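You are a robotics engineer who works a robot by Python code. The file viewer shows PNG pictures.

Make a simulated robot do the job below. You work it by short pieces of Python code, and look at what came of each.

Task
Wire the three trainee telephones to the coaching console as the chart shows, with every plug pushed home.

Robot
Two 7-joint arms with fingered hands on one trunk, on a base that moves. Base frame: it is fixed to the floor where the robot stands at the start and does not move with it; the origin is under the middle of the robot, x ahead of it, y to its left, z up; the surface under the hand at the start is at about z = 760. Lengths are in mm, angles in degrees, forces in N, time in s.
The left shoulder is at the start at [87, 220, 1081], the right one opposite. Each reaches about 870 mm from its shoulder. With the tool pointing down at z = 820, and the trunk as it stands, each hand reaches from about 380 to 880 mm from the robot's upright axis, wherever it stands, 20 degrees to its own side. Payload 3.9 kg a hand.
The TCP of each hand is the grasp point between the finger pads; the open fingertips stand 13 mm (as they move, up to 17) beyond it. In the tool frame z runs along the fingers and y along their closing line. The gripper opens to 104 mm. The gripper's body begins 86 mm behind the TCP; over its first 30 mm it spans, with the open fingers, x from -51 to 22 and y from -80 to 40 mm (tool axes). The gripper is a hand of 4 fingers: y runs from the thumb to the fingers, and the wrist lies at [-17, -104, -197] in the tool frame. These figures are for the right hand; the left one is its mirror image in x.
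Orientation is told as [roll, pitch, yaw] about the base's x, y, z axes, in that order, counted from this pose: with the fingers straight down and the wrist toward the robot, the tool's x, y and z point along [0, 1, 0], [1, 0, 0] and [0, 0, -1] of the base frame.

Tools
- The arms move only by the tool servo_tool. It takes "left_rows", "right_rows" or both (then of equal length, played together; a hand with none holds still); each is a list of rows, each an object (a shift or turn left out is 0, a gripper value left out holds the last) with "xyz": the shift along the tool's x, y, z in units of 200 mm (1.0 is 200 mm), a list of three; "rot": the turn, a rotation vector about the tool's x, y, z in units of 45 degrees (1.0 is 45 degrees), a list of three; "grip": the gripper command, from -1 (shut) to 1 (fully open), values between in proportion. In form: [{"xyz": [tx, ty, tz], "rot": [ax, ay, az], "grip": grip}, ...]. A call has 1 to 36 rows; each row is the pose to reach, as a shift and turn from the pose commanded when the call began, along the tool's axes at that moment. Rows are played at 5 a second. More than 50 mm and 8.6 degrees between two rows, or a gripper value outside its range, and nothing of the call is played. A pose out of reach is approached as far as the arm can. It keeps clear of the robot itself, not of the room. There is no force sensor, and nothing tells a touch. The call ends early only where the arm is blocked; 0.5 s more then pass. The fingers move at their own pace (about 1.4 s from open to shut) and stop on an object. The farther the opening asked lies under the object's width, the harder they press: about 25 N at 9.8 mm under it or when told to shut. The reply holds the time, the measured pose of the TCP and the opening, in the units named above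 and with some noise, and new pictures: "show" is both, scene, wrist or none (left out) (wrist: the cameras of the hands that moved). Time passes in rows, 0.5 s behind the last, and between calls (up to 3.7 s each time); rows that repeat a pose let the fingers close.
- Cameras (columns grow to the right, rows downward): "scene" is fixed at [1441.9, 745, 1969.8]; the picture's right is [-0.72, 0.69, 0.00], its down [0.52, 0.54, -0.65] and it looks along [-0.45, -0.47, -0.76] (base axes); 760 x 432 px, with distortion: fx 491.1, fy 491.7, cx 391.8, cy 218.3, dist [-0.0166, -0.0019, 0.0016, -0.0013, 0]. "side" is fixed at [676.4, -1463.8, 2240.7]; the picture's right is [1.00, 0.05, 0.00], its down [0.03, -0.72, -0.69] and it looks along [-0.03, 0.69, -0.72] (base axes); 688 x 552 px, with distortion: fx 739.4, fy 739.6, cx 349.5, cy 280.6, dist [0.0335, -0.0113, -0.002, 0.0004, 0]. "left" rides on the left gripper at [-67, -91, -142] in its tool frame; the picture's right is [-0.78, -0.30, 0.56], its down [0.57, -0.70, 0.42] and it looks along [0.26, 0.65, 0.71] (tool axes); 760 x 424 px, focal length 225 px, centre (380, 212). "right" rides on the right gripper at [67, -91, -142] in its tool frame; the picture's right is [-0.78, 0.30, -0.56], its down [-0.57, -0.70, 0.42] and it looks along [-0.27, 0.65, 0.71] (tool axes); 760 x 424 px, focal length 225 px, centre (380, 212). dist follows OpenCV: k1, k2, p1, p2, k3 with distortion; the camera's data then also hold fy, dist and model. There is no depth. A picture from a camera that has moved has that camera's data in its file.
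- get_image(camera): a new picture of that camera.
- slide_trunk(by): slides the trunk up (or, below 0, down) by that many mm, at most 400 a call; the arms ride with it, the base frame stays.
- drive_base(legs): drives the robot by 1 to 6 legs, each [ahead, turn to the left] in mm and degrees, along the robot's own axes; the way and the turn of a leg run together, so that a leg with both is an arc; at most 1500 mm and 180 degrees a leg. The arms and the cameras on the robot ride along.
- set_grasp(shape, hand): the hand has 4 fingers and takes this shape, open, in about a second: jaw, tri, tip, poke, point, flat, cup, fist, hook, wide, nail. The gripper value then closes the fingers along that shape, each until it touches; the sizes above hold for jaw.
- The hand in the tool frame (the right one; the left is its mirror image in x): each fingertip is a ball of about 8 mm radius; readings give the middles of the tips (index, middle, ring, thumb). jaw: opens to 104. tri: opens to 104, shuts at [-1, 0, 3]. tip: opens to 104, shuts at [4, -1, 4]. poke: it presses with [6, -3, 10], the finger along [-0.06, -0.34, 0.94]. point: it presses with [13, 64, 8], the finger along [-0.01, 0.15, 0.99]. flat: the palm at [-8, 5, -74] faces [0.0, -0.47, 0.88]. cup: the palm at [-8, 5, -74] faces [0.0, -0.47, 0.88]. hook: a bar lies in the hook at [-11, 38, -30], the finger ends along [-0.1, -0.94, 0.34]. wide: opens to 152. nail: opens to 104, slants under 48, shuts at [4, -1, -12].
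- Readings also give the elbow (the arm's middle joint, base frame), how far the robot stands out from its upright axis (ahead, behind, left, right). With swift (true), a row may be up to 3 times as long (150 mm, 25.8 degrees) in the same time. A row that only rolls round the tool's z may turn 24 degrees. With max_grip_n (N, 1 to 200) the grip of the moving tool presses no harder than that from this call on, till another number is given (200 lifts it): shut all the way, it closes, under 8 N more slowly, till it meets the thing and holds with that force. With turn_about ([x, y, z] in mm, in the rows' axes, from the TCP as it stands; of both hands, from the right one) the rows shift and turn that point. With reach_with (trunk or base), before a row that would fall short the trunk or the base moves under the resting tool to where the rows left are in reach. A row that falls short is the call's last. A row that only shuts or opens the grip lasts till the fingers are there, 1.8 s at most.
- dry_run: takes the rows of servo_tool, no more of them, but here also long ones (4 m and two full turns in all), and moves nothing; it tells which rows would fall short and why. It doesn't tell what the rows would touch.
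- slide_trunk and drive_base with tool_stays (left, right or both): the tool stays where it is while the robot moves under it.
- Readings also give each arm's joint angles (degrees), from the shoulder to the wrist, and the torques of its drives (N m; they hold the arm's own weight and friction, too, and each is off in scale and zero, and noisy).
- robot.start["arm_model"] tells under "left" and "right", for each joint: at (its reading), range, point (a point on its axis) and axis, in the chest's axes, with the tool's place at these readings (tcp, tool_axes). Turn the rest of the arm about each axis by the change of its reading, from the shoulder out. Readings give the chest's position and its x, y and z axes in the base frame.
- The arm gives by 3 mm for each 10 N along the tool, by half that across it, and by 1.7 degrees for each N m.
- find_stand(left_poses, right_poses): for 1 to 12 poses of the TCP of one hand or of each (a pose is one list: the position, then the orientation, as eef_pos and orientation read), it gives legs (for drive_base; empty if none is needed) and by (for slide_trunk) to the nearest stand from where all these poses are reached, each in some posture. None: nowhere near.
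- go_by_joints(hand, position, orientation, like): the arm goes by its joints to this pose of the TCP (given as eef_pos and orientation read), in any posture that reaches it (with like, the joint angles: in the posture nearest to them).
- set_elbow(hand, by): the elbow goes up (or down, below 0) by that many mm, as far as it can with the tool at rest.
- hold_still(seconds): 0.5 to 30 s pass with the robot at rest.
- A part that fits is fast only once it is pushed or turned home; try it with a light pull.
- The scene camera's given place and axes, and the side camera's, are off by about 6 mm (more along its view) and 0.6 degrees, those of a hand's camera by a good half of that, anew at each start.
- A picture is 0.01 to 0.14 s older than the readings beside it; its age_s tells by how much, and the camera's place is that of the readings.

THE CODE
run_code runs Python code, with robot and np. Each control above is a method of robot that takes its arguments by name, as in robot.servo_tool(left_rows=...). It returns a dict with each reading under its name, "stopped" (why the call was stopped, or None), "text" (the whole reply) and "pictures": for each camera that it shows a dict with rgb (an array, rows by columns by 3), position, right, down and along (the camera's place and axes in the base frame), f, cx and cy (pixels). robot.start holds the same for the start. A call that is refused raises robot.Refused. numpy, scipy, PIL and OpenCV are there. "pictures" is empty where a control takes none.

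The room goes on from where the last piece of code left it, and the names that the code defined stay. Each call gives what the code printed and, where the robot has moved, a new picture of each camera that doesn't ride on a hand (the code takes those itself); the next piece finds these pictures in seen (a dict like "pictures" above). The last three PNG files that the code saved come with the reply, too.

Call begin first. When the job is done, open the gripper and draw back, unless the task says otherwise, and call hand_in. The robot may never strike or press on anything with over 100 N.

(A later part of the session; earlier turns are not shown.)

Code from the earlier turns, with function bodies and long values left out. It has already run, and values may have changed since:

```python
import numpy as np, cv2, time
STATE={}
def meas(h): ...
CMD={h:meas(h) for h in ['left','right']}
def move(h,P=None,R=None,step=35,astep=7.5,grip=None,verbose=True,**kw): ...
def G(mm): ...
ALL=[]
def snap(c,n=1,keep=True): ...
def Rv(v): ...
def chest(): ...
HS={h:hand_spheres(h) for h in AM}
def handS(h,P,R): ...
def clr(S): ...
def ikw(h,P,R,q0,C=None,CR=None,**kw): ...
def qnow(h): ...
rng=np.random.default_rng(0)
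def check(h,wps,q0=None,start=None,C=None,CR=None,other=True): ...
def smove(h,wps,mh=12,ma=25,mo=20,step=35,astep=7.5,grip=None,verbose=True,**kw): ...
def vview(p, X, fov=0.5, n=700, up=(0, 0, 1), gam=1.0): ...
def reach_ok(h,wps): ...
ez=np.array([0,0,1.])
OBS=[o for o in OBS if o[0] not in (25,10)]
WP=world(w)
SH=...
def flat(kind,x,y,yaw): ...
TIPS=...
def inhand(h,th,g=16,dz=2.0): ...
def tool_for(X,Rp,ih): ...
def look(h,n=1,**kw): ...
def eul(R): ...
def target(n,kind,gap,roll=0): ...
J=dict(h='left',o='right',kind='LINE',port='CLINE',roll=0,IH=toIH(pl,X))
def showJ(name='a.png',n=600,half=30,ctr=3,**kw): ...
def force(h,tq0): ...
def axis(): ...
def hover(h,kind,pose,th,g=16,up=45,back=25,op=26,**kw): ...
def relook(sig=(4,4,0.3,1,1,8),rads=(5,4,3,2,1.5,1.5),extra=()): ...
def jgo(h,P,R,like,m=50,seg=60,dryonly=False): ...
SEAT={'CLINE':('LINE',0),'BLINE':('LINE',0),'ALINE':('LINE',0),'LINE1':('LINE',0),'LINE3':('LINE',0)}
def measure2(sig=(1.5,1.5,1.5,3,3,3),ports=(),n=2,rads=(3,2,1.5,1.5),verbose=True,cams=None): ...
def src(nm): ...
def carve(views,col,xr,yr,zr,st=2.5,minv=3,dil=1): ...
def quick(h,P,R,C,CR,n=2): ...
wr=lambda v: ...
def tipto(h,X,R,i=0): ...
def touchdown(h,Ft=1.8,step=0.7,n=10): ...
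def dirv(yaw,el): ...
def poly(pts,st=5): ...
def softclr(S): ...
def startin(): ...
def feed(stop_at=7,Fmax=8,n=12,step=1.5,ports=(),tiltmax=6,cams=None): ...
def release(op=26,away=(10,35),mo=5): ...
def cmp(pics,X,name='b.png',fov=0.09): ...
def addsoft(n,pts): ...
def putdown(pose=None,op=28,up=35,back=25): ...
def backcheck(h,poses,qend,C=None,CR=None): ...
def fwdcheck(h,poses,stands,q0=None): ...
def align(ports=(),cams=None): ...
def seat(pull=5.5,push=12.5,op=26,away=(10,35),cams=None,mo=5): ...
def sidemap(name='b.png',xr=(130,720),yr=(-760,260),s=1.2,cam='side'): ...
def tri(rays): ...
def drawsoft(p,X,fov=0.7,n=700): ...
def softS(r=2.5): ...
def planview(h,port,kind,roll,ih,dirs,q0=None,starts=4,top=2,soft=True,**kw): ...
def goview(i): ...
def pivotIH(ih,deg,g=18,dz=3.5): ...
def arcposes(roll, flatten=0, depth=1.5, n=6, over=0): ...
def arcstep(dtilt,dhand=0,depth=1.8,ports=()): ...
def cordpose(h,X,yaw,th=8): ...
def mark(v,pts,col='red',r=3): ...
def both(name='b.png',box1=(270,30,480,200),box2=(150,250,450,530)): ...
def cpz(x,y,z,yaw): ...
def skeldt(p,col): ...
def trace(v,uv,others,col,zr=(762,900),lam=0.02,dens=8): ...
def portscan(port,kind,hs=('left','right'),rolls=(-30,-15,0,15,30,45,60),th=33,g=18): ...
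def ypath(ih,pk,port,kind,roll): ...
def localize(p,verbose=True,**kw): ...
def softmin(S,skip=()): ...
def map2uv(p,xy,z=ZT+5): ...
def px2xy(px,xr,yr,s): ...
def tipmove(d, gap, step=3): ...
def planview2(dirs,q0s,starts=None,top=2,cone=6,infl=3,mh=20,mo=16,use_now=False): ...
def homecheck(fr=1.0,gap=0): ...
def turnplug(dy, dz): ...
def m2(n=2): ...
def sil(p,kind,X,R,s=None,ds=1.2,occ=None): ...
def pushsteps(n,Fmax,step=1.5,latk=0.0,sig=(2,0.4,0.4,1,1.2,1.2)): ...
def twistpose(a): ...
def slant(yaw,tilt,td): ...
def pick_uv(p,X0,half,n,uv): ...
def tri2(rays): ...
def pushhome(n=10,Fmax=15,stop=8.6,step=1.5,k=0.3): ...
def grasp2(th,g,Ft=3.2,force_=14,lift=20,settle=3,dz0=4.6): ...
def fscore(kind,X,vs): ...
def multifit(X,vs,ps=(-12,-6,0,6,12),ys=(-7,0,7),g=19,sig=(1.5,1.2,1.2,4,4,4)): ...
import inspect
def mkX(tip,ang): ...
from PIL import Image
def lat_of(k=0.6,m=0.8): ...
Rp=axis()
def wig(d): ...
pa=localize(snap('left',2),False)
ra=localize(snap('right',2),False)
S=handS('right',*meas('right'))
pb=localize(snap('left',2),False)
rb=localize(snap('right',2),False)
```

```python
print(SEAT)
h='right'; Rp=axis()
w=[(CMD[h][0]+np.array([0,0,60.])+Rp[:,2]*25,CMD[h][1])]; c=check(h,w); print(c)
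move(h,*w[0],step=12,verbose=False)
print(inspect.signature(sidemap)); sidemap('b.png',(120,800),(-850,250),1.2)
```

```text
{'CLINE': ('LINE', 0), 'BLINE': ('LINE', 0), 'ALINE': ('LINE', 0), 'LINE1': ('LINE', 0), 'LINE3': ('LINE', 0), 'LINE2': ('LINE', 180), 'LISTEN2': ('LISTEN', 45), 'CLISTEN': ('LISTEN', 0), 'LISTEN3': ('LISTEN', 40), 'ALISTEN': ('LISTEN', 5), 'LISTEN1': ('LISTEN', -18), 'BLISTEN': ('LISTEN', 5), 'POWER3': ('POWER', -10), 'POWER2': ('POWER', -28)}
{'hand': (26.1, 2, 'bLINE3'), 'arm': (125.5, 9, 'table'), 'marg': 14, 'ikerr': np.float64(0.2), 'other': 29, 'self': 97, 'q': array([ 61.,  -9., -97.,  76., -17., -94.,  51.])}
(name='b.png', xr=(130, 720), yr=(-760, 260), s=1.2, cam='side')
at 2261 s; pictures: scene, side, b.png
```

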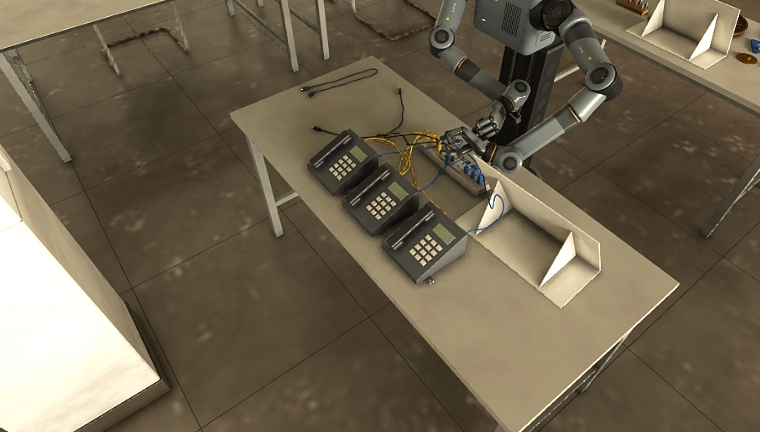

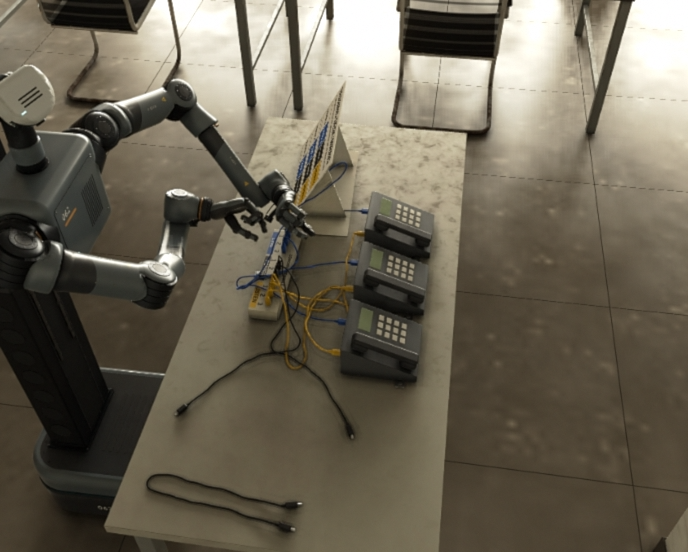

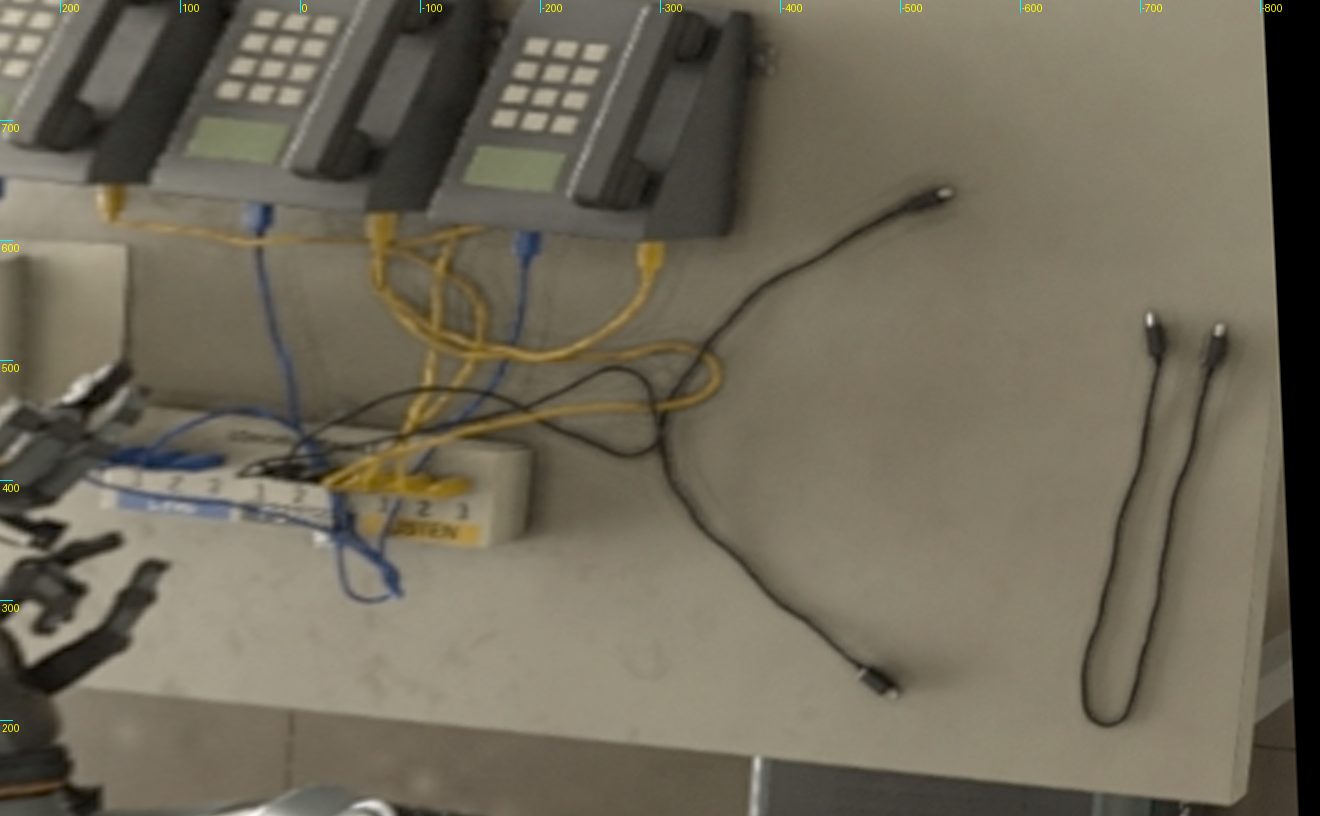

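```python
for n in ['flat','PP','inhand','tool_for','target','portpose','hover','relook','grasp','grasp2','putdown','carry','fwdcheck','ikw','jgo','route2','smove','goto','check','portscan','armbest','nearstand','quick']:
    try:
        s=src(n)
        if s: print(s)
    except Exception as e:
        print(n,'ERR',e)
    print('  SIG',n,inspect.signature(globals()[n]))
```

```text
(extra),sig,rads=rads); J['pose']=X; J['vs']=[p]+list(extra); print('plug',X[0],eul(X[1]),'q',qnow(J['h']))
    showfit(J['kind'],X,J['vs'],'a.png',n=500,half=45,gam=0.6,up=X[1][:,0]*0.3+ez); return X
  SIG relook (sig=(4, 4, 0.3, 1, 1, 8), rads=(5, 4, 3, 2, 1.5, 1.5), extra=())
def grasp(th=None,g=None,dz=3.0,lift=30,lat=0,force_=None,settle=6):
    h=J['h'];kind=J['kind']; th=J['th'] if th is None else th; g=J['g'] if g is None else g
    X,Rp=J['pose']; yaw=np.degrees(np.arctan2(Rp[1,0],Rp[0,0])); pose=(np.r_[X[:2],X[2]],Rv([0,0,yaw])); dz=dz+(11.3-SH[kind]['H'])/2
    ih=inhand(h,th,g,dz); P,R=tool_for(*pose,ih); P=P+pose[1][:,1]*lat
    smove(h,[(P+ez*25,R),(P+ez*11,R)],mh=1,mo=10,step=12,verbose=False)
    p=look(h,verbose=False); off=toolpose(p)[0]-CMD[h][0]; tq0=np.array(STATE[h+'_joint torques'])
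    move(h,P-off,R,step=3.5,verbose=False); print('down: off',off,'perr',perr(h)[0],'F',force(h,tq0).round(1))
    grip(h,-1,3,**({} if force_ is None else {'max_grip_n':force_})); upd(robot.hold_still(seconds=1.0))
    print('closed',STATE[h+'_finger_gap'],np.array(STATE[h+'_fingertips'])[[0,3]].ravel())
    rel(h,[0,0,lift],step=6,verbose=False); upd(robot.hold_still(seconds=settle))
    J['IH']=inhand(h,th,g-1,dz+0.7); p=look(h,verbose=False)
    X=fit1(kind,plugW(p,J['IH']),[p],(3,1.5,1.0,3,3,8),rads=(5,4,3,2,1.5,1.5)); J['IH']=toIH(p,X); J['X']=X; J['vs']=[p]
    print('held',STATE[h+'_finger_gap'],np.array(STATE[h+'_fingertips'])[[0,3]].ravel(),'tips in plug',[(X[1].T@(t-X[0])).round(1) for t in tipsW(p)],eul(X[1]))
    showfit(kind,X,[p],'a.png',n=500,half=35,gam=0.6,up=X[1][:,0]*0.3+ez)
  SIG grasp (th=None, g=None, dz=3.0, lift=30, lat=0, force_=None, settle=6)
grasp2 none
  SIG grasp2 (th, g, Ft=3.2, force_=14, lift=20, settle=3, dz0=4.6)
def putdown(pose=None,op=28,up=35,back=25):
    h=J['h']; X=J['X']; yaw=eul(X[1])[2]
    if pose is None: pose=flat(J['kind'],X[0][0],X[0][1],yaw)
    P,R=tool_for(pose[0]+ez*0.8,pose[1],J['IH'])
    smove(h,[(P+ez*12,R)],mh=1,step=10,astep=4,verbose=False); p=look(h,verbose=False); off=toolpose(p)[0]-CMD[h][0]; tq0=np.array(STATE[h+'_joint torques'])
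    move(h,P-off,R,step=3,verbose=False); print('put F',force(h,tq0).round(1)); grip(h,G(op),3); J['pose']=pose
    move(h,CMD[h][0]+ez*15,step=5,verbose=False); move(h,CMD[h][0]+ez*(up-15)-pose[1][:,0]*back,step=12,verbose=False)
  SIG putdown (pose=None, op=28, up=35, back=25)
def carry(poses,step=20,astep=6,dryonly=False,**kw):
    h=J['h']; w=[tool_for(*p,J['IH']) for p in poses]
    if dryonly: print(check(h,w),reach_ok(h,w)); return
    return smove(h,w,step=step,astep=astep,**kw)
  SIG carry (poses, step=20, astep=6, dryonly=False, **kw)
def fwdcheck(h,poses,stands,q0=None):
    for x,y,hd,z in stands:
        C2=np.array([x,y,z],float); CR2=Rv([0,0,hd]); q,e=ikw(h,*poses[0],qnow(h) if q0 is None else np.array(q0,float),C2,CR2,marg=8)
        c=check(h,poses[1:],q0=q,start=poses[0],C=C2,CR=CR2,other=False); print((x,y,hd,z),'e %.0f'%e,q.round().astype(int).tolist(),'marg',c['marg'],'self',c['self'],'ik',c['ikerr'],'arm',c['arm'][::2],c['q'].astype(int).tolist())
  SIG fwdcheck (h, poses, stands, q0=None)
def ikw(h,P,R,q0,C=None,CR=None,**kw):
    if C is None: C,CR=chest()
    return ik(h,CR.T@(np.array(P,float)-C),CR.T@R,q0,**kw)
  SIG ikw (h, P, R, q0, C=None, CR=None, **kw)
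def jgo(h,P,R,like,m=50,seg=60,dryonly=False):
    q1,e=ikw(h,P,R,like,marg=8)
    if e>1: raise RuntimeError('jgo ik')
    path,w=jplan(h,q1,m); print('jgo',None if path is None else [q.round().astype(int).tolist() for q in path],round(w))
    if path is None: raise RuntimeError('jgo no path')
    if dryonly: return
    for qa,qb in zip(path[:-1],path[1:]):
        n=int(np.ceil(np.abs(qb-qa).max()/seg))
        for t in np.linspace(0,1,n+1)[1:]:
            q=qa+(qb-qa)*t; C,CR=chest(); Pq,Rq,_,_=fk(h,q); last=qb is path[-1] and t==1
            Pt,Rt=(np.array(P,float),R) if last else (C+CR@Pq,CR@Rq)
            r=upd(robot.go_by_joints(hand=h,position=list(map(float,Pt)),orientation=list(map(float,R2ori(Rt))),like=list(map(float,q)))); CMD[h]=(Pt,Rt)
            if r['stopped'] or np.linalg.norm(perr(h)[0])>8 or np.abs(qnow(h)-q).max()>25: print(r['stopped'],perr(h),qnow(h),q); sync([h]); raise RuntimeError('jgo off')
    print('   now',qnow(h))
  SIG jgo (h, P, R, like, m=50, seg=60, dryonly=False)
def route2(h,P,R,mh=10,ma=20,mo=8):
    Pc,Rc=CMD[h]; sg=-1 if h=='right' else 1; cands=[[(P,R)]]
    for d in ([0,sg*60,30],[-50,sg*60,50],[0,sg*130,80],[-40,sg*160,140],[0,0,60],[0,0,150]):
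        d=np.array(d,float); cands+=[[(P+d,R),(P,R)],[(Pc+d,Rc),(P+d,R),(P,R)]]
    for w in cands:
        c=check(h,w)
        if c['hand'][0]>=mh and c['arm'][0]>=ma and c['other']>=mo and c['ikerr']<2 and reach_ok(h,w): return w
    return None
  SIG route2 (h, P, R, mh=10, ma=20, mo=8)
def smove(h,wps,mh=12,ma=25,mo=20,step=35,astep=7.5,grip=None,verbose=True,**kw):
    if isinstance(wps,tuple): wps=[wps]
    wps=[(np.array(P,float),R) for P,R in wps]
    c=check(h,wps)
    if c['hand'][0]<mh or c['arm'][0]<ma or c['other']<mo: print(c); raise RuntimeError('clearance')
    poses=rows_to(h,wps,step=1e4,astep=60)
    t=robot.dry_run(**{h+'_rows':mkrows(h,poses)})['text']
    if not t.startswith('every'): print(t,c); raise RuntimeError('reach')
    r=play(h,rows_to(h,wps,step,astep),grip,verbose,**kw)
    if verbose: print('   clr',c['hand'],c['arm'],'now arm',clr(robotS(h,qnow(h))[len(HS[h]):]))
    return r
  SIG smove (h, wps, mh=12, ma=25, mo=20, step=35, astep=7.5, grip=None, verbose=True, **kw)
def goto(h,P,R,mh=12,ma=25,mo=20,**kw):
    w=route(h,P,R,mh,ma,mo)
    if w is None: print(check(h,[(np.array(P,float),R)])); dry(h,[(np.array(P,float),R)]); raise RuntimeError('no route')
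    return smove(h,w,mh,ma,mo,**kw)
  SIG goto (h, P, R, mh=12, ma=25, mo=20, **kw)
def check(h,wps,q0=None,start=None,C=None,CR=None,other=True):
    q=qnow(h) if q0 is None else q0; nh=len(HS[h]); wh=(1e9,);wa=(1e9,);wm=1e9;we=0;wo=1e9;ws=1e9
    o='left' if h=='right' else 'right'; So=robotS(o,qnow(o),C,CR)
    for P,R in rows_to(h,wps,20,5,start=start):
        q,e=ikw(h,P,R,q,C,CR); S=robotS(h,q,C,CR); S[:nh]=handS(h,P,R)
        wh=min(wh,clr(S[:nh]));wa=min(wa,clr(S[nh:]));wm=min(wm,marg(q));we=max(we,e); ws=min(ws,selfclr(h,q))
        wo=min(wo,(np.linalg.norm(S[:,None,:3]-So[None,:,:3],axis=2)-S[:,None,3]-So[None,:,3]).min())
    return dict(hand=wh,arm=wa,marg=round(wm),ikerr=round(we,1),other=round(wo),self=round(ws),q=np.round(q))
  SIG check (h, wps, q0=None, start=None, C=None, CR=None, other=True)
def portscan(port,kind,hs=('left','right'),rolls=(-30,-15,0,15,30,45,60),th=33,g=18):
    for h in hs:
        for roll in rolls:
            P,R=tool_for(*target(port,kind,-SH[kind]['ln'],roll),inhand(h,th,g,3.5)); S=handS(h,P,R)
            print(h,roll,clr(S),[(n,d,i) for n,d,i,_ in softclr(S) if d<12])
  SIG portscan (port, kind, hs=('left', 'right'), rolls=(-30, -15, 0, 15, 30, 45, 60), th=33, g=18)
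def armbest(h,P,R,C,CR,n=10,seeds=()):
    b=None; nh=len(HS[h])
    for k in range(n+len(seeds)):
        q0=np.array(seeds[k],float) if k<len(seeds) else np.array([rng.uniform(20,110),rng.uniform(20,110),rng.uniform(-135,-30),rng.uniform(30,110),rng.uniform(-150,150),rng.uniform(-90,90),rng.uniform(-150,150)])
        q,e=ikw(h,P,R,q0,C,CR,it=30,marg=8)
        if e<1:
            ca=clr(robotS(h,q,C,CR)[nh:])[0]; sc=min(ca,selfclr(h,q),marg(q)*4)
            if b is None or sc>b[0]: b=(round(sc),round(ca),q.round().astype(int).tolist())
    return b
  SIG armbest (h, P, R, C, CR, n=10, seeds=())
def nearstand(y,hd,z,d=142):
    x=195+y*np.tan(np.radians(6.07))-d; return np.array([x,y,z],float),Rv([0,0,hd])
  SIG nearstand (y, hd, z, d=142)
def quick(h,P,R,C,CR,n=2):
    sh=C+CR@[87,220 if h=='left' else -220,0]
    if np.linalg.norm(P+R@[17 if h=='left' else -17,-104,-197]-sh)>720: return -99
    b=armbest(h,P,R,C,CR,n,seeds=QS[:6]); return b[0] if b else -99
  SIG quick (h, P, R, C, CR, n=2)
at 2261 s; pictures: none, as the robot has not moved
```

```python
for n in ['flat','inhand','tool_for','target','portpose','hover','relook']:
    src(n)
portscan('POWER1','POWER',hs=('right','left'),rolls=(-45,-30,-20,-10,0,10,20,30,45))
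print(qnow('right'),qnow('left'),chest()[0])
```

```text
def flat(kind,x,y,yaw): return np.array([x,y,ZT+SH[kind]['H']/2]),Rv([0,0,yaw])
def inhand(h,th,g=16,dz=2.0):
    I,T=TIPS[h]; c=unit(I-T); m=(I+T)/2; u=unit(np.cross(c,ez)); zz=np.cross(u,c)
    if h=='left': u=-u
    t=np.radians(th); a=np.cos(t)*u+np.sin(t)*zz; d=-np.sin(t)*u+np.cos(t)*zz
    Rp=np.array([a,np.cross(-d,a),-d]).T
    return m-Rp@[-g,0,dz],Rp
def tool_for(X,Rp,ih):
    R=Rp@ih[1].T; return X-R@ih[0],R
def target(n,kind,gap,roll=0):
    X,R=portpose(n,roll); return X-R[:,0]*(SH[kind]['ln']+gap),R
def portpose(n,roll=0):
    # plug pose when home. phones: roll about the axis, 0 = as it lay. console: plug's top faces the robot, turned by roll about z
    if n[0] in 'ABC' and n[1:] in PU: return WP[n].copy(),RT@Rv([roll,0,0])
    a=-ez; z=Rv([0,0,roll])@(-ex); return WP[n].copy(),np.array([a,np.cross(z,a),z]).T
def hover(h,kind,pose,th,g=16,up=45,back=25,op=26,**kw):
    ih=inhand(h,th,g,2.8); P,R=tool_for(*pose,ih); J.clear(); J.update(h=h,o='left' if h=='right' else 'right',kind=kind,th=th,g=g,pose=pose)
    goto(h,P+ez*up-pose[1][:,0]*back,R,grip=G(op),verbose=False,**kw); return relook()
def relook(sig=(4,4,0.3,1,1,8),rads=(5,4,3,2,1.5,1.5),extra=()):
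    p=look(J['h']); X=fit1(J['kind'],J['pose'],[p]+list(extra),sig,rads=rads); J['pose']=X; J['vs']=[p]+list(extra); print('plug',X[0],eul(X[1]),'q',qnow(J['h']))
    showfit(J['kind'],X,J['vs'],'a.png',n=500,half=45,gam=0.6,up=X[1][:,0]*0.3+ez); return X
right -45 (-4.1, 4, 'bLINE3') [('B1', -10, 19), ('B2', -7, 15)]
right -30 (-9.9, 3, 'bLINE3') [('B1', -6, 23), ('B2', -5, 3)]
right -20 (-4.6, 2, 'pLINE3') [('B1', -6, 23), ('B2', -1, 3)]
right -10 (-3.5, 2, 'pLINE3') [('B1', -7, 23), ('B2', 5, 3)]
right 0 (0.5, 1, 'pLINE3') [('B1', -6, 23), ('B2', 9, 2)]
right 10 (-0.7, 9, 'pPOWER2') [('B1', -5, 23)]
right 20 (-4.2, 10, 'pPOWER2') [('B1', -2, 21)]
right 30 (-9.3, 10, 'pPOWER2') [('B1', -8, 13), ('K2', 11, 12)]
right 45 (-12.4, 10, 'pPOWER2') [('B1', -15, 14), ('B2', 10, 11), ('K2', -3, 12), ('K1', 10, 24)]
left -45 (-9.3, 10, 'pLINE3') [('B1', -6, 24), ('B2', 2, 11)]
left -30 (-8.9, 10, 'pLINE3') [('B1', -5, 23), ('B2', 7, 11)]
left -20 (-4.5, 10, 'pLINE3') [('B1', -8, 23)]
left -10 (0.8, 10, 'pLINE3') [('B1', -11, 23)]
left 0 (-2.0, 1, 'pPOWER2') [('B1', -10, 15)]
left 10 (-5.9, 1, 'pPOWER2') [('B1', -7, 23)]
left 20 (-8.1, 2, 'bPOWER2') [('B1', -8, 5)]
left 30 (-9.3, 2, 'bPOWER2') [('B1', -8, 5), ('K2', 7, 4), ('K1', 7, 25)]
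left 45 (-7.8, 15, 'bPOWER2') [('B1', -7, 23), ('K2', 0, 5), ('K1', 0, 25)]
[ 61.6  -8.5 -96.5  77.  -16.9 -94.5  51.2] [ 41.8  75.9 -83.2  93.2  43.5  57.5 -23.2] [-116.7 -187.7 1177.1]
at 2261 s; pictures: none, as the robot has not moved
```

```python
src('handS'); src('clrlist'); src('clr')
print(np.round(HS['right'][:27],1))
print(TIPS)
for o in OBS[-14:]: print(o if len(str(o))<300 else str(o)[:300])
```

```text
(h, P, R)
[[  8.  13.   4.   8.]
 [  9.  20.  -3.   9.]
 [  9.  26. -10.   9.]
 [ 10.  32. -20.   9.]
 [ 10.  37. -30.  10.]
 [ 10.  36. -45.  10.]
 [ 10.  36. -60.  11.]
 [ 10.  35. -75.  12.]
 [  0. -14.   3.   8.]
 [  0. -19.  -5.   9.]
 [  0. -24. -13.  10.]
 [  0. -29. -28.  11.]
 [  0. -34. -42.  13.]
 [  0. -32. -58.  18.]
 [  0. -30. -76.  21.]
 [-11.  30. -30.  10.]
 [-11.  16. -29.   9.]
 [-11.   2. -29.   9.]
 [-11.  -4. -46.   8.]
 [-11.  33. -52.  11.]
 [-11.  35. -75.  12.]
 [-33.  25. -33.  10.]
 [-32.  12. -34.   9.]
 [-31.   0. -36.   9.]
 [-30.  -7. -54.   8.]
 [-34.  28. -52.  11.]
 [-35.  30. -73.  12.]]
{'right': (array([ 7.8, 10. ,  4.2]), array([ -1.2, -12.8,   3.2])), 'left': (array([-7.8, 10. ,  4.2]), array([  1.2, -12.8,   3.2]))}
(16, 'CPOWER', array([215.89, 213.9 ]), np.float64(32.54852792387828))
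(16, 'CLISTEN', array([287.09, 230.29]), np.float64(15.754296597093344))
(17, 'CLINE', array([124.61,  55.84]), np.float64(114.6485740140779))
(17, 'CPOWER', array([182.55, 123.46]), np.float64(33.990866801308584))
(17, 'CLISTEN', array([236.23, 186.09]), np.float64(17.092011248285417))
(20, 'CLINE', array([388.46,  87.25]), np.float64(118.74890383624006))
(20, 'CPOWER', array([395.96, 123.65]), np.float64(32.35410567937652))
(20, 'CLISTEN', array([403.4 , 159.86]), np.float64(16.475554158721934))
(26, 'BPOWER', array([413.33,  98.05]), np.float64(33.85332601882692))
(26, 'BLISTEN', array([432.64,  61.52]), np.float64(17.769842884794343))
(22, 'CPOWER', array([434.97,  81.43]), np.float64(30.58319295826368))
(22, 'CLISTEN', array([451.72,  58.08]), np.float64(21.850009921647143))
(23, 'CPOWER', array([491.62,  91.62]), np.float64(32.89722681767307))
(23, 'CLISTEN', array([509.64,  67.05]), np.float64(19.552405143796932))
at 2261 s; pictures: none, as the robot has not moved
```

```python
def thinS(h,P,R,di=-3,dt=1.2):
    s=HS[h].copy(); w=np.array([1,.85,.7,.55,.4,.25,.1,0]); s[:8,1]+=di*w; s[8:15,1]+=dt*np.array([1,.85,.7,.5,.3,.1,0])
    return np.c_[P+s[:,:3]@R.T,s[:,3]]
print({k:SH[k] for k in SH} if len(str(SH))<1500 else {k:{a:b for a,b in SH[k].items() if np.isscalar(b)} for k in SH})
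for h in ('right','left'):
  for th in (33,39,45):
    P,R=tool_for(*flat('POWER',500,-600,0),inhand(h,th,19,3.5)); S=thinS(h,P,R); print(h,'th',th,'pick',clr(S[27:]),clr(S[1:8]),clr(S[9:27]))
    for g in (15,19):
        out=[]
        for roll in (-15,-10,-5,0,5,10,15):
            P,R=tool_for(*target('POWER1','POWER',-9.4,roll),inhand(h,th,g,3.8)); S=thinS(h,P,R)
            out.append((roll,clr(S[:8])[0],clr(S[8:15])[0],clr(S[27:])[0]))
        print('   g',g,out)
```

```text
{'LINE': {'L': 25.7, 'W': 14.6, 'H': 11.3, 'rb': 2.0, 'ln': 13, 'wn': 11.8, 'hn': 7.8, 'ch': 1.2, 'lb': 10, 'r0': 4.1, 'r1': 2.8}, 'LISTEN': {'L': 25.8, 'W': 12.1, 'H': 12.1, 'rb': 2.4, 'ln': 13.8, 'wn': 3.5, 'hn': 3.5, 'ch': 0.9, 'lb': 10, 'r0': 4.3, 'r1': 2.5}, 'POWER': {'L': 25.6, 'W': 10.6, 'H': 10.6, 'rb': 1.6, 'ln': 9.4, 'wn': 5.6, 'hn': 5.6, 'ch': 1.4, 'lb': 10, 'r0': 4.0, 'r1': 2.6}}
right th 33 pick (47.1, 1, 'table') (5.2, 0, 'table') (6.3, 12, 'table')
   g 15 [(-15, -5.7, 6.2, 29.2), (-10, -3.7, 6.2, 29.2), (-5, -1.3, 5.5, 29.2), (0, 1.1, 3.7, 29.2), (5, 3.6, 1.9, 29.2), (10, 5.9, 0.1, 29.2), (15, 7.0, -1.6, 29.2)]
   g 19 [(-15, -3.3, 7.6, 33.2), (-10, -2.0, 6.7, 33.2), (-5, -0.1, 5.5, 33.2), (0, 2.1, 3.7, 33.2), (5, 4.3, 1.9, 33.2), (10, 5.9, 0.1, 33.2), (15, 7.6, -1.6, 33.2)]
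right th 39 pick (38.2, 1, 'table') (4.6, 0, 'table') (0.3, 12, 'table')
   g 15 [(-15, -5.3, 6.3, 47.1), (-10, -4.1, 6.3, 47.1), (-5, -2.0, 5.3, 47.1), (0, 0.2, 3.5, 47.1), (5, 2.6, 1.7, 47.1), (10, 5.1, -0.0, 47.1), (15, 7.0, -1.7, 47.1)]
   g 19 [(-15, -2.5, 7.6, 51.1), (-10, -1.7, 6.7, 51.1), (-5, -0.2, 5.3, 51.1), (0, 1.7, 3.5, 51.1), (5, 3.8, 1.7, 51.1), (10, 5.6, -0.0, 51.1), (15, 7.2, -1.7, 51.0)]
right th 45 pick (28.9, 1, 'table') (4.0, 0, 'table') (-5.7, 12, 'table')
   g 15 [(-15, -4.6, 6.4, 48.3), (-10, -4.0, 6.4, 51.1), (-5, -2.5, 5.1, 52.8), (0, -0.5, 3.3, 51.3), (5, 1.7, 1.5, 49.8), (10, 4.0, -0.2, 48.2), (15, 6.4, -1.9, 46.6)]
   g 19 [(-15, -3.0, 7.6, 50.1), (-10, -1.2, 6.7, 52.8), (-5, -0.2, 5.1, 55.5), (0, 1.4, 3.3, 54.3), (5, 3.3, 1.5, 52.9), (10, 5.2, -0.2, 51.4), (15, 6.8, -1.8, 49.8)]
left th 33 pick (47.1, 1, 'table') (5.2, 0, 'table') (6.3, 12, 'table')
   g 15 [(-15, 5.5, -1.2, 29.2), (-10, 3.6, 1.4, 29.2), (-5, 1.8, 4.0, 29.2), (0, -0.1, 6.2, 29.2), (5, -1.9, 6.2, 29.2), (10, -3.6, 6.2, 29.2), (15, -6.0, 6.2, 29.2)]
   g 19 [(-15, 5.5, -1.2, 33.2), (-10, 3.6, 1.4, 33.2), (-5, 1.8, 4.0, 33.2), (0, -0.1, 6.2, 33.2), (5, -1.9, 7.9, 33.2), (10, -3.5, 9.6, 33.2), (15, -4.8, 10.2, 33.2)]
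left th 39 pick (38.2, 1, 'table') (4.6, 0, 'table') (0.3, 12, 'table')
   g 15 [(-15, 4.9, -1.6, 47.1), (-10, 3.1, 1.0, 47.1), (-5, 1.3, 3.5, 47.1), (0, -0.5, 6.1, 47.1), (5, -2.3, 6.3, 47.1), (10, -4.3, 6.3, 47.1), (15, -6.3, 6.3, 47.1)]
   g 19 [(-15, 4.9, -1.6, 51.1), (-10, 3.1, 1.0, 51.1), (-5, 1.3, 3.5, 51.1), (0, -0.5, 6.1, 51.1), (5, -2.3, 7.8, 51.1), (10, -3.8, 9.5, 51.1), (15, -4.9, 10.3, 51.1)]
left th 45 pick (28.9, 1, 'table') (4.0, 0, 'table') (-5.7, 12, 'table')
   g 15 [(-15, 4.3, -2.1, 47.6), (-10, 2.5, 0.4, 49.4), (-5, 0.7, 2.9, 51.2), (0, -1.0, 5.4, 53.0), (5, -2.8, 6.4, 52.5), (10, -4.8, 6.4, 49.9), (15, -6.2, 6.4, 47.2)]
   g 19 [(-15, 4.3, -2.0, 50.7), (-10, 2.5, 0.5, 52.4), (-5, 0.7, 3.0, 54.2), (0, -1.0, 5.5, 55.9), (5, -2.6, 7.6, 54.2), (10, -4.0, 9.3, 51.6), (15, -5.7, 10.4, 49.0)]
at 2261 s; pictures: none, as the robot has not moved
```

```python
h='right'; ih=inhand(h,33,18.5,3.8)
Xf,Rf=target('POWER1','POWER',110,5)
def k3path(x,y,yaw):
    ps=[flat('POWER',x,y,yaw)]
    ps.append((np.array([x,y,830.]),Rv([0,0,yaw])))
    ps.append((np.array([x-30,y+60,900.]),Rv([0,0,60])@Rv([0,15,0])))
    ps.append((np.array([x-60,y+140,920.]),Rv([0,0,120])@Rv([0,40,0])))
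    ps.append((np.array([440,-430,930.]),Rv([0,0,165])@Rv([0,70,0])))
    ps.append((np.array([430,-330,930.]),Rf))
    return [tool_for(*p,ih) for p in ps]
W=k3path(530,-708,5)
print(eul(Rf), np.round(Rv([0,0,179])@Rv([0,90,0]),2), np.round(Rf,2))
print(robot.start['arm_model']['right'] if False else '')
for st in [(-117,-187,-4.9,1177),(-60,-330,-6,1177),(0,-470,-6,1177),(-60,-470,-6,1177)]:
    C2=np.array([st[0],st[1],st[3]],float); CR2=Rv([0,0,st[2]])
    # backwards from the console posture
    q,e=ikw(h,*W[-1],qnow(h),C2,CR2,marg=8)
    c=check(h,W[-2::-1],q0=q,start=W[-1],C=C2,CR=CR2,other=False); print(st,'e %.0f'%e,q.round(),c)
```

```text
solution.py:74: UserWarning: Gimbal lock detected. Setting third angle to zero since it is not possible to uniquely determine all angles.
[-178.93   90.      0.  ] [[-0.   -0.02 -1.  ]
 [ 0.   -1.    0.02]
 [-1.    0.    0.  ]] [[-0.   -0.02 -1.  ]
 [-0.   -1.    0.02]
 [-1.    0.    0.  ]]

(-117, -187, -4.9, 1177) e 0 [ 50.  81. -79. 119. -66. -17.  90.] {'hand': (0.9, 0, 'table'), 'arm': (150.6, 9, 'table'), 'marg': 2, 'ikerr': np.float64(0.3), 'other': 268, 'self': 217, 'q': array([ 59.,  64., -96.,  78.,  42., -57., 170.])}
(-60, -330, -6, 1177) e 0 [ 63.  57. -97. 128. -34. -47.  56.] {'hand': (0.9, 0, 'table'), 'arm': (141.3, 9, 'table'), 'marg': 2, 'ikerr': np.float64(0.3), 'other': 152, 'self': 147, 'q': array([ 34.,  55., -64.,  98.,  20., -85., 170.])}
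(0, -470, -6, 1177) e 0 [ 66.  26. -99. 121. -24. -69.  47.] {'hand': (0.9, 0, 'table'), 'arm': (132.9, 9, 'table'), 'marg': 2, 'ikerr': np.float64(0.3), 'other': 104, 'self': 74, 'q': array([  23.,   35.,  -58.,  105.,    2., -105.,  170.])}
(-60, -470, -6, 1177) e 0 [ 68.  28. -95. 113. -21. -60.  48.] {'hand': (0.9, 0, 'table'), 'arm': (134.8, 9, 'table'), 'marg': 2, 'ikerr': np.float64(0.3), 'other': 48, 'self': 133, 'q': array([  33.,   33.,  -60.,   94.,    9., -100.,  170.])}
at 2261 s; pictures: none, as the robot has not moved
```

```python
C,CR=chest(); res_=[]
Wall=W+[tool_for(Xf,Rf,ih)]
seen_=set()
for k in range(60):
    q0=np.array([rng.uniform(0,110),rng.uniform(0,110),rng.uniform(-135,-20),rng.uniform(40,120),rng.uniform(-150,150),rng.uniform(-100,100),rng.uniform(-165,165)])
    q,e=ikw(h,*W[0],q0,it=40,marg=10)
    if e<1:
        key=tuple((q/25).round().astype(int))
        if key in seen_: continue
        seen_.add(key)
        c=check(h,W[1:],q0=q,start=W[0],other=False)
        print(q.round().astype(int).tolist(),'m',c['marg'],'ik',c['ikerr'],'self',c['self'],'arm',c['arm'][0],c['q'].astype(int).tolist())
```

```text
[26, 44, -34, 71, 12, -71, 141] m 15 ik 0.3 self 187 arm 151.7 [11, 60, -40, 128, 2, -18, -2]
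[31, 52, -48, 74, 21, -69, 149] m 17 ik 0.3 self 192 arm 155.2 [14, 64, -44, 126, -10, -15, 13]
[86, 53, -136, 58, -98, 37, -24] m 2 ik 4.8 self 209 arm 173.1 [38, 79, -50, 125, -162, 14, -170]
[26, 9, 33, 74, 154, 67, -91] m 2 ik 197.4 self 78 arm 110.6 [105, 73, -127, 135, 143, 39, -95]
[60, 63, -83, 61, -129, 55, -34] m 2 ik 4.8 self 209 arm 166.2 [38, 79, -50, 125, -162, 14, -170]
[75, 60, -113, 59, -114, 46, -27] m 2 ik 4.8 self 209 arm 170.4 [38, 79, -50, 125, -162, 14, -170]
[40, 60, -66, 76, 30, -65, 158] m 15 ik 0.3 self 197 arm 159.6 [19, 68, -49, 123, -25, -13, 32]
[77, 59, -117, 59, -111, 45, -26] m 2 ik 4.8 self 209 arm 170.9 [38, 79, -50, 125, -162, 14, -170]
[38, -5, 44, 61, -50, -56, 97] m 12 ik 0.2 self -45 arm 110.1 [-6, -11, -8, 132, 34, -66, -91]
[28, 4, 39, 75, 149, 65, -96] m 2 ik 197.4 self 78 arm 110.6 [105, 73, -127, 135, 143, 39, -95]
[68, 62, -99, 60, -121, 51, -30] m 2 ik 4.8 self 209 arm 168.5 [38, 79, -50, 125, -162, 14, -170]
[23, 21, -2, 66, -14, -70, 120] m 12 ik 0.2 self 133 arm 126.2 [2, 45, -29, 131, 26, -28, -37]
[26, 11, 11, 64, -25, -67, 112] m 12 ik 0.2 self 105 arm 117.7 [-1, 33, -23, 132, 33, -37, -53]
[62, 63, -88, 61, -126, 54, -32] m 2 ik 4.8 self 209 arm 167.0 [38, 79, -50, 125, -162, 14, -170]
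[43, 60, -54, 63, -144, 63, -42] m 2 ik 4.8 self 209 arm 161.1 [38, 79, -50, 125, -162, 14, -170]
[45, 62, -75, 77, 34, -62, 162] m 11 ik 0.3 self 200 arm 161.6 [22, 70, -52, 122, -32, -12, 42]
[26, 10, 13, 63, -27, -66, 111] m 12 ik 0.2 self 102 arm 117.3 [-2, 31, -22, 132, 34, -38, -55]
[35, 54, -35, 64, -154, 67, -49] m 2 ik 4.8 self 209 arm 157.4 [38, 79, -50, 125, -162, 14, -170]
[23, 28, -11, 67, -6, -71, 126] m 13 ik 0.3 self 156 arm 137.6 [5, 51, -33, 130, 19, -24, -27]
at 2261 s; pictures: none, as the robot has not moved
```

```python
h='right'; P0,R0=CMD[h]; print(P0,qnow(h))
w=[(P0+np.array([-10,-40,50.]),R0),(np.array([380,-330,1000.]),R0)]
print(check(h,w),reach_ok(h,w))
smove(h,w,mh=15,mo=20,grip=G(17))
ihp=inhand(h,33,19,2.8); Pp,Rp_=tool_for(*flat('POWER',530,-708,5),ihp)
jgo(h,Pp+ez*130-np.array([40,0,0]),Rp_,[31,52,-48,74,21,-69,149],dryonly=True)
```

```text
[368.54   3.94 898.  ] [ 61.6  -8.5 -96.5  77.  -16.9 -94.5  51.2]
{'hand': (67.4, 0, 'bPOWER2'), 'arm': (179.6, 9, 'table'), 'marg': 5, 'ikerr': np.float64(0.0), 'other': 30, 'self': 80, 'q': array([ 56.,  65., -89., 139., -24., -81.,  48.])} True
!! restored constant R0
right at [380.0, -330.2, 1000.9] [-59.3, -18.2, 46.1] err [ 0.  -0.2  0.9] [-0.01  0.09  0.24] q [58.4, 66.2, -91.3, 139.5, -23.4, -81.4, 49.9] gap 18.3
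   clr (67.4, 0, 'bPOWER2') (179.6, 9, 'table') now arm (270.4, 9, 'table')
jgo [[58, 66, -91, 140, -23, -81, 50], [26, 68, -36, 99, 31, -83, 147]] 94
at 2264 s; pictures: scene, side
```

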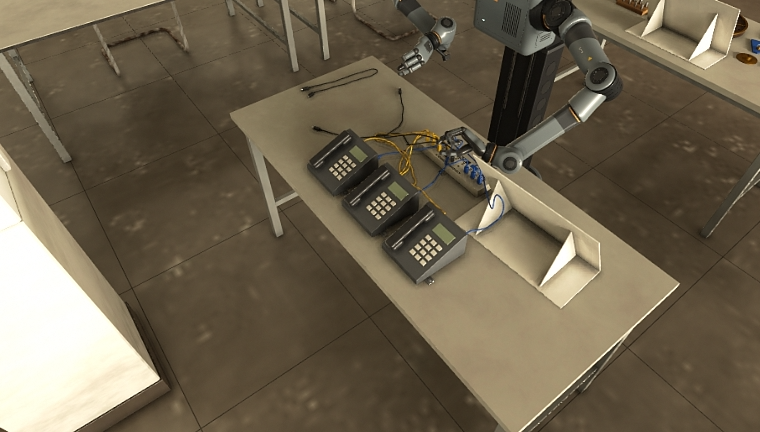

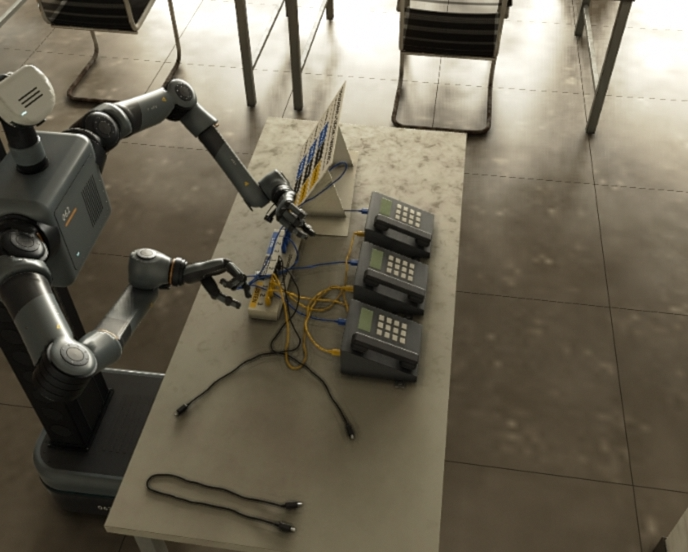

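```python
p=look('right',2)
v=vview(p,[450,-200,780],fov=0.75,n=1000,gam=0.7); Image.fromarray(v['rgb']).save('a.png')
Image.fromarray(p['rgb']).save('b.png')
```

```text
loc 947 right {'B': 20, 'C': 22} out 6 med 0.11 d [ 0.04  0.02 -0.03 -0.01  0.02  0.02]
at 2264 s; pictures: scene, side, a.png, b.png
```

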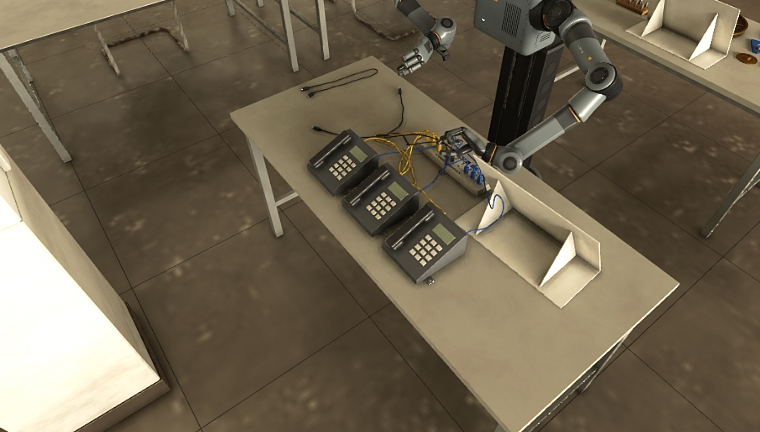

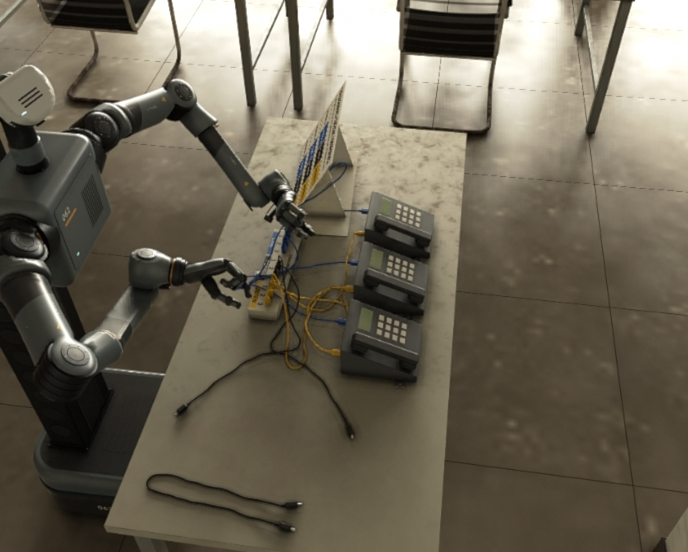

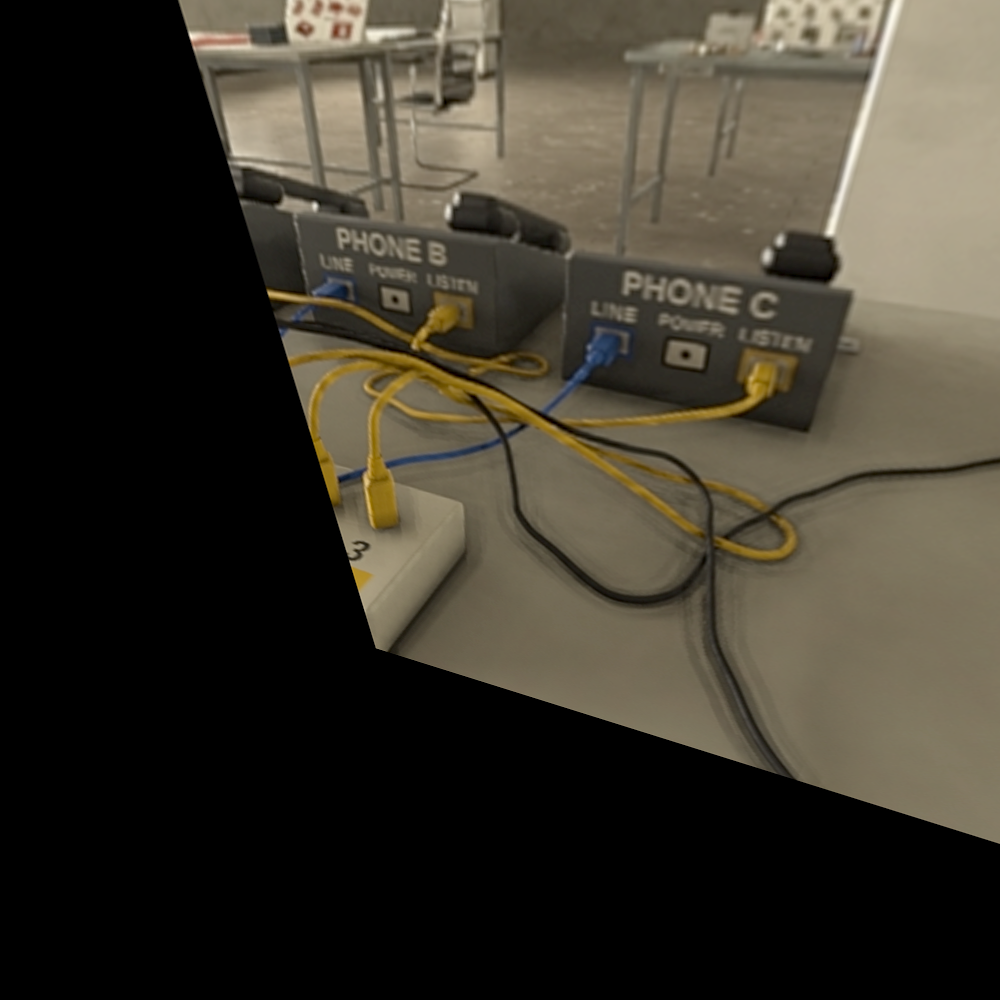

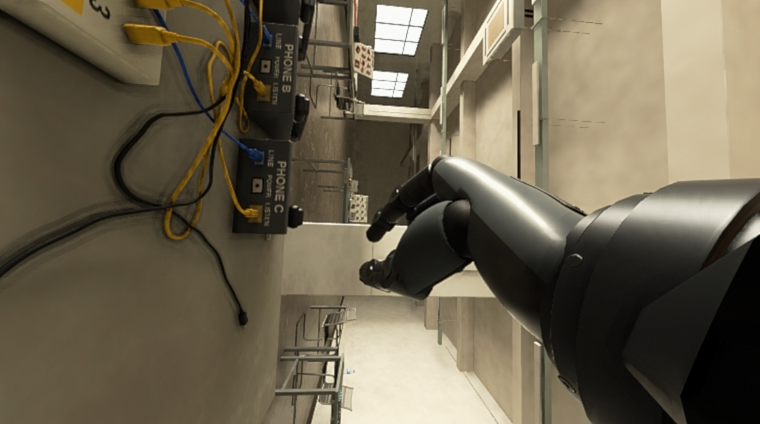

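```python
jgo(h,Pp+ez*130-np.array([40,0,0]),Rp_,[31,52,-48,74,21,-69,149])
hover(h,'POWER',flat('POWER',532,-708,5),33,19,op=17)
```

```text
jgo [[58, 66, -91, 139, -23, -82, 50], [26, 68, -36, 99, 31, -83, 147]] 95
   now [ 23.8  65.2 -32.5  98.7  28.  -84.3 144.7]
loc 948 right no features
fit POWER [(948, 36, 76)] dx [-3.58 -3.22 -0.03 -0.55 -0.12  7.69] sd [0.19 0.22 0.3  0.98 0.98 0.9 ] {}
plug [ 528.46 -709.93  766.29] [-0.56 -0.08 12.69] q [ 25.4  57.1 -39.7  85.6  21.3 -75.4 146.9]
at 2269 s; pictures: scene, side, a.png
```

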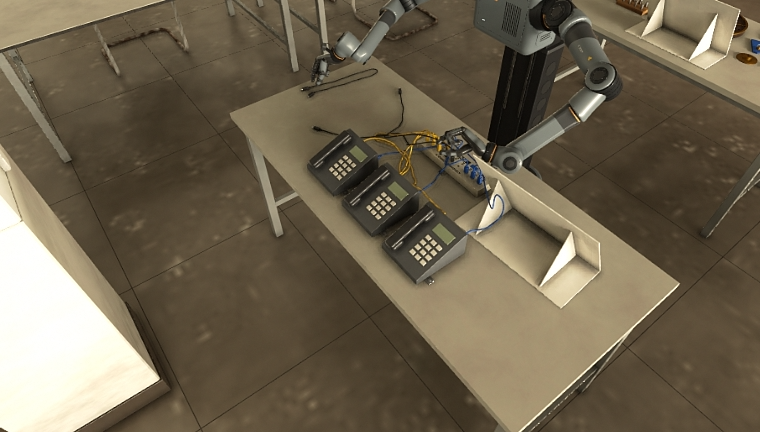

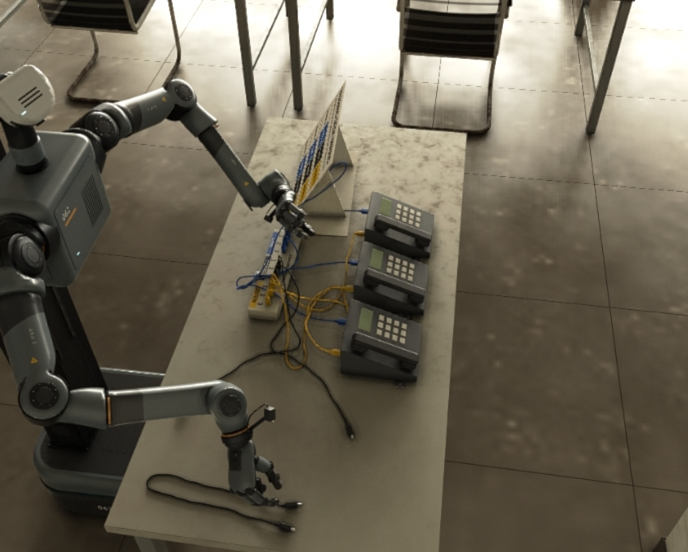

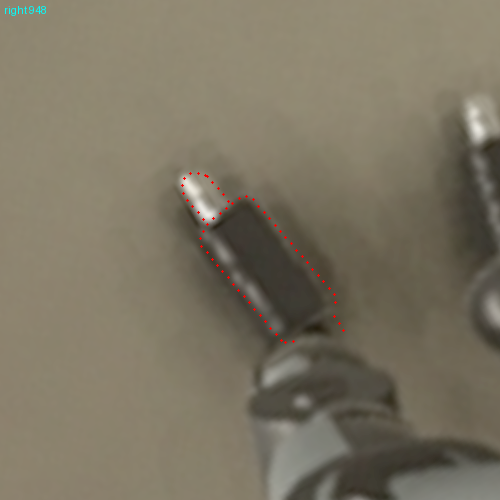

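```python
X,Rx=J['pose']; yaw=eul(Rx)[2]; pose=flat('POWER',X[0],X[1],yaw); P,R=tool_for(*pose,inhand(h,33,19,2.8))
smove(h,[(P+ez*16-pose[1][:,0]*8,R)],mh=2,step=10,verbose=False)
relook(sig=(2,2,0.5,1,1,5),rads=(3,2,1.5,1.5))
```

```text
loc 949 right no features
fit POWER [(949, 35, 79)] dx [ 0.58 -0.68 -0.07 -0.56  0.07  1.72] sd [0.17 0.24 0.49 0.98 0.96 0.77] {}
plug [ 529.09 -710.11  766.21] [-1.12  0.02 14.41] q [ 26.3  56.3 -42.9  79.5  21.5 -64.8 141.1]
at 2270 s; pictures: scene, side, a.png
```

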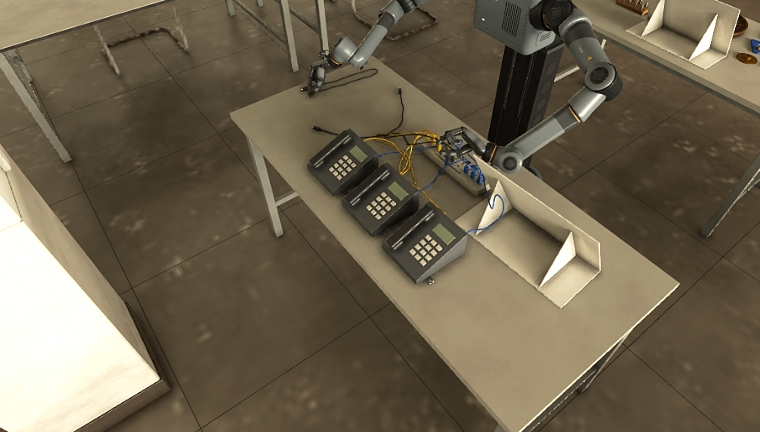

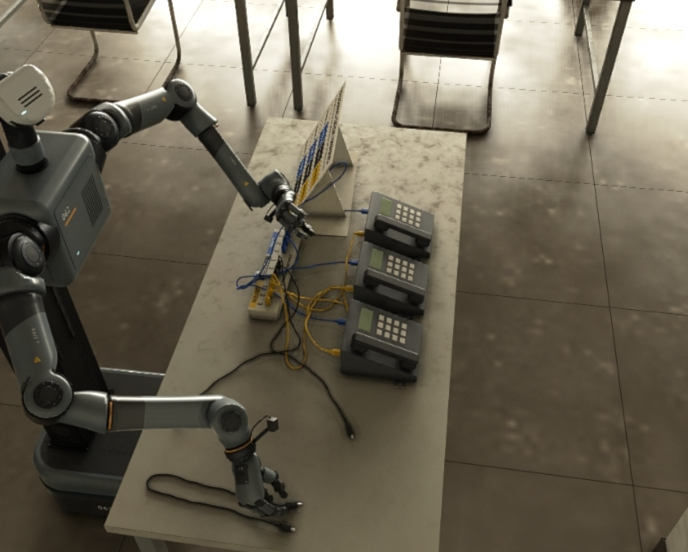

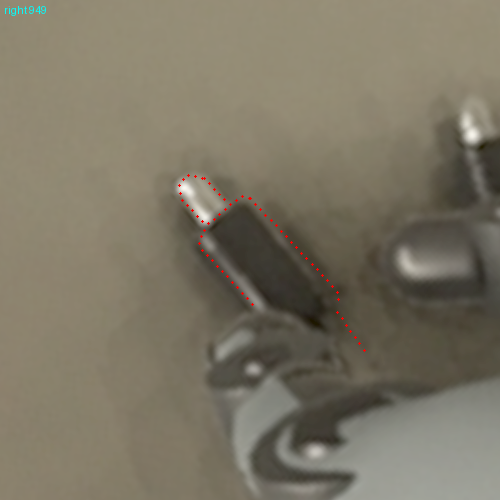

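```python
X,Rx=J['pose']; J['pose']=(X+Rx[:,1]*0.5,Rv([0,0,13]))
grasp2(33,19)
```

```text
down 1.0 F [ 2.3 -0.5 -4.8]
closed 6.7 [  7.7   8.9   3.7  -0.9 -12.4   2.1] tips z [np.float64(769.8), np.float64(770.3)] F [-1.1 -0.9 -2.4]
fit POWER [(952, 49, 62)] dx [-0.13 -0.51  0.03  0.94 -0.21 -3.04] sd [0.16 0.35 0.76 2.39 2.2  1.03] {}
held 4.5 [  7.8   9.2   5.4   0.1 -13.5   2.6] tips in plug [array([-16.8, -11.3,   3. ]), array([-18.1,  12.8,   4.8])] [ 0.96 -0.22  9.97]
at 2282 s; pictures: scene, side, a.png
```

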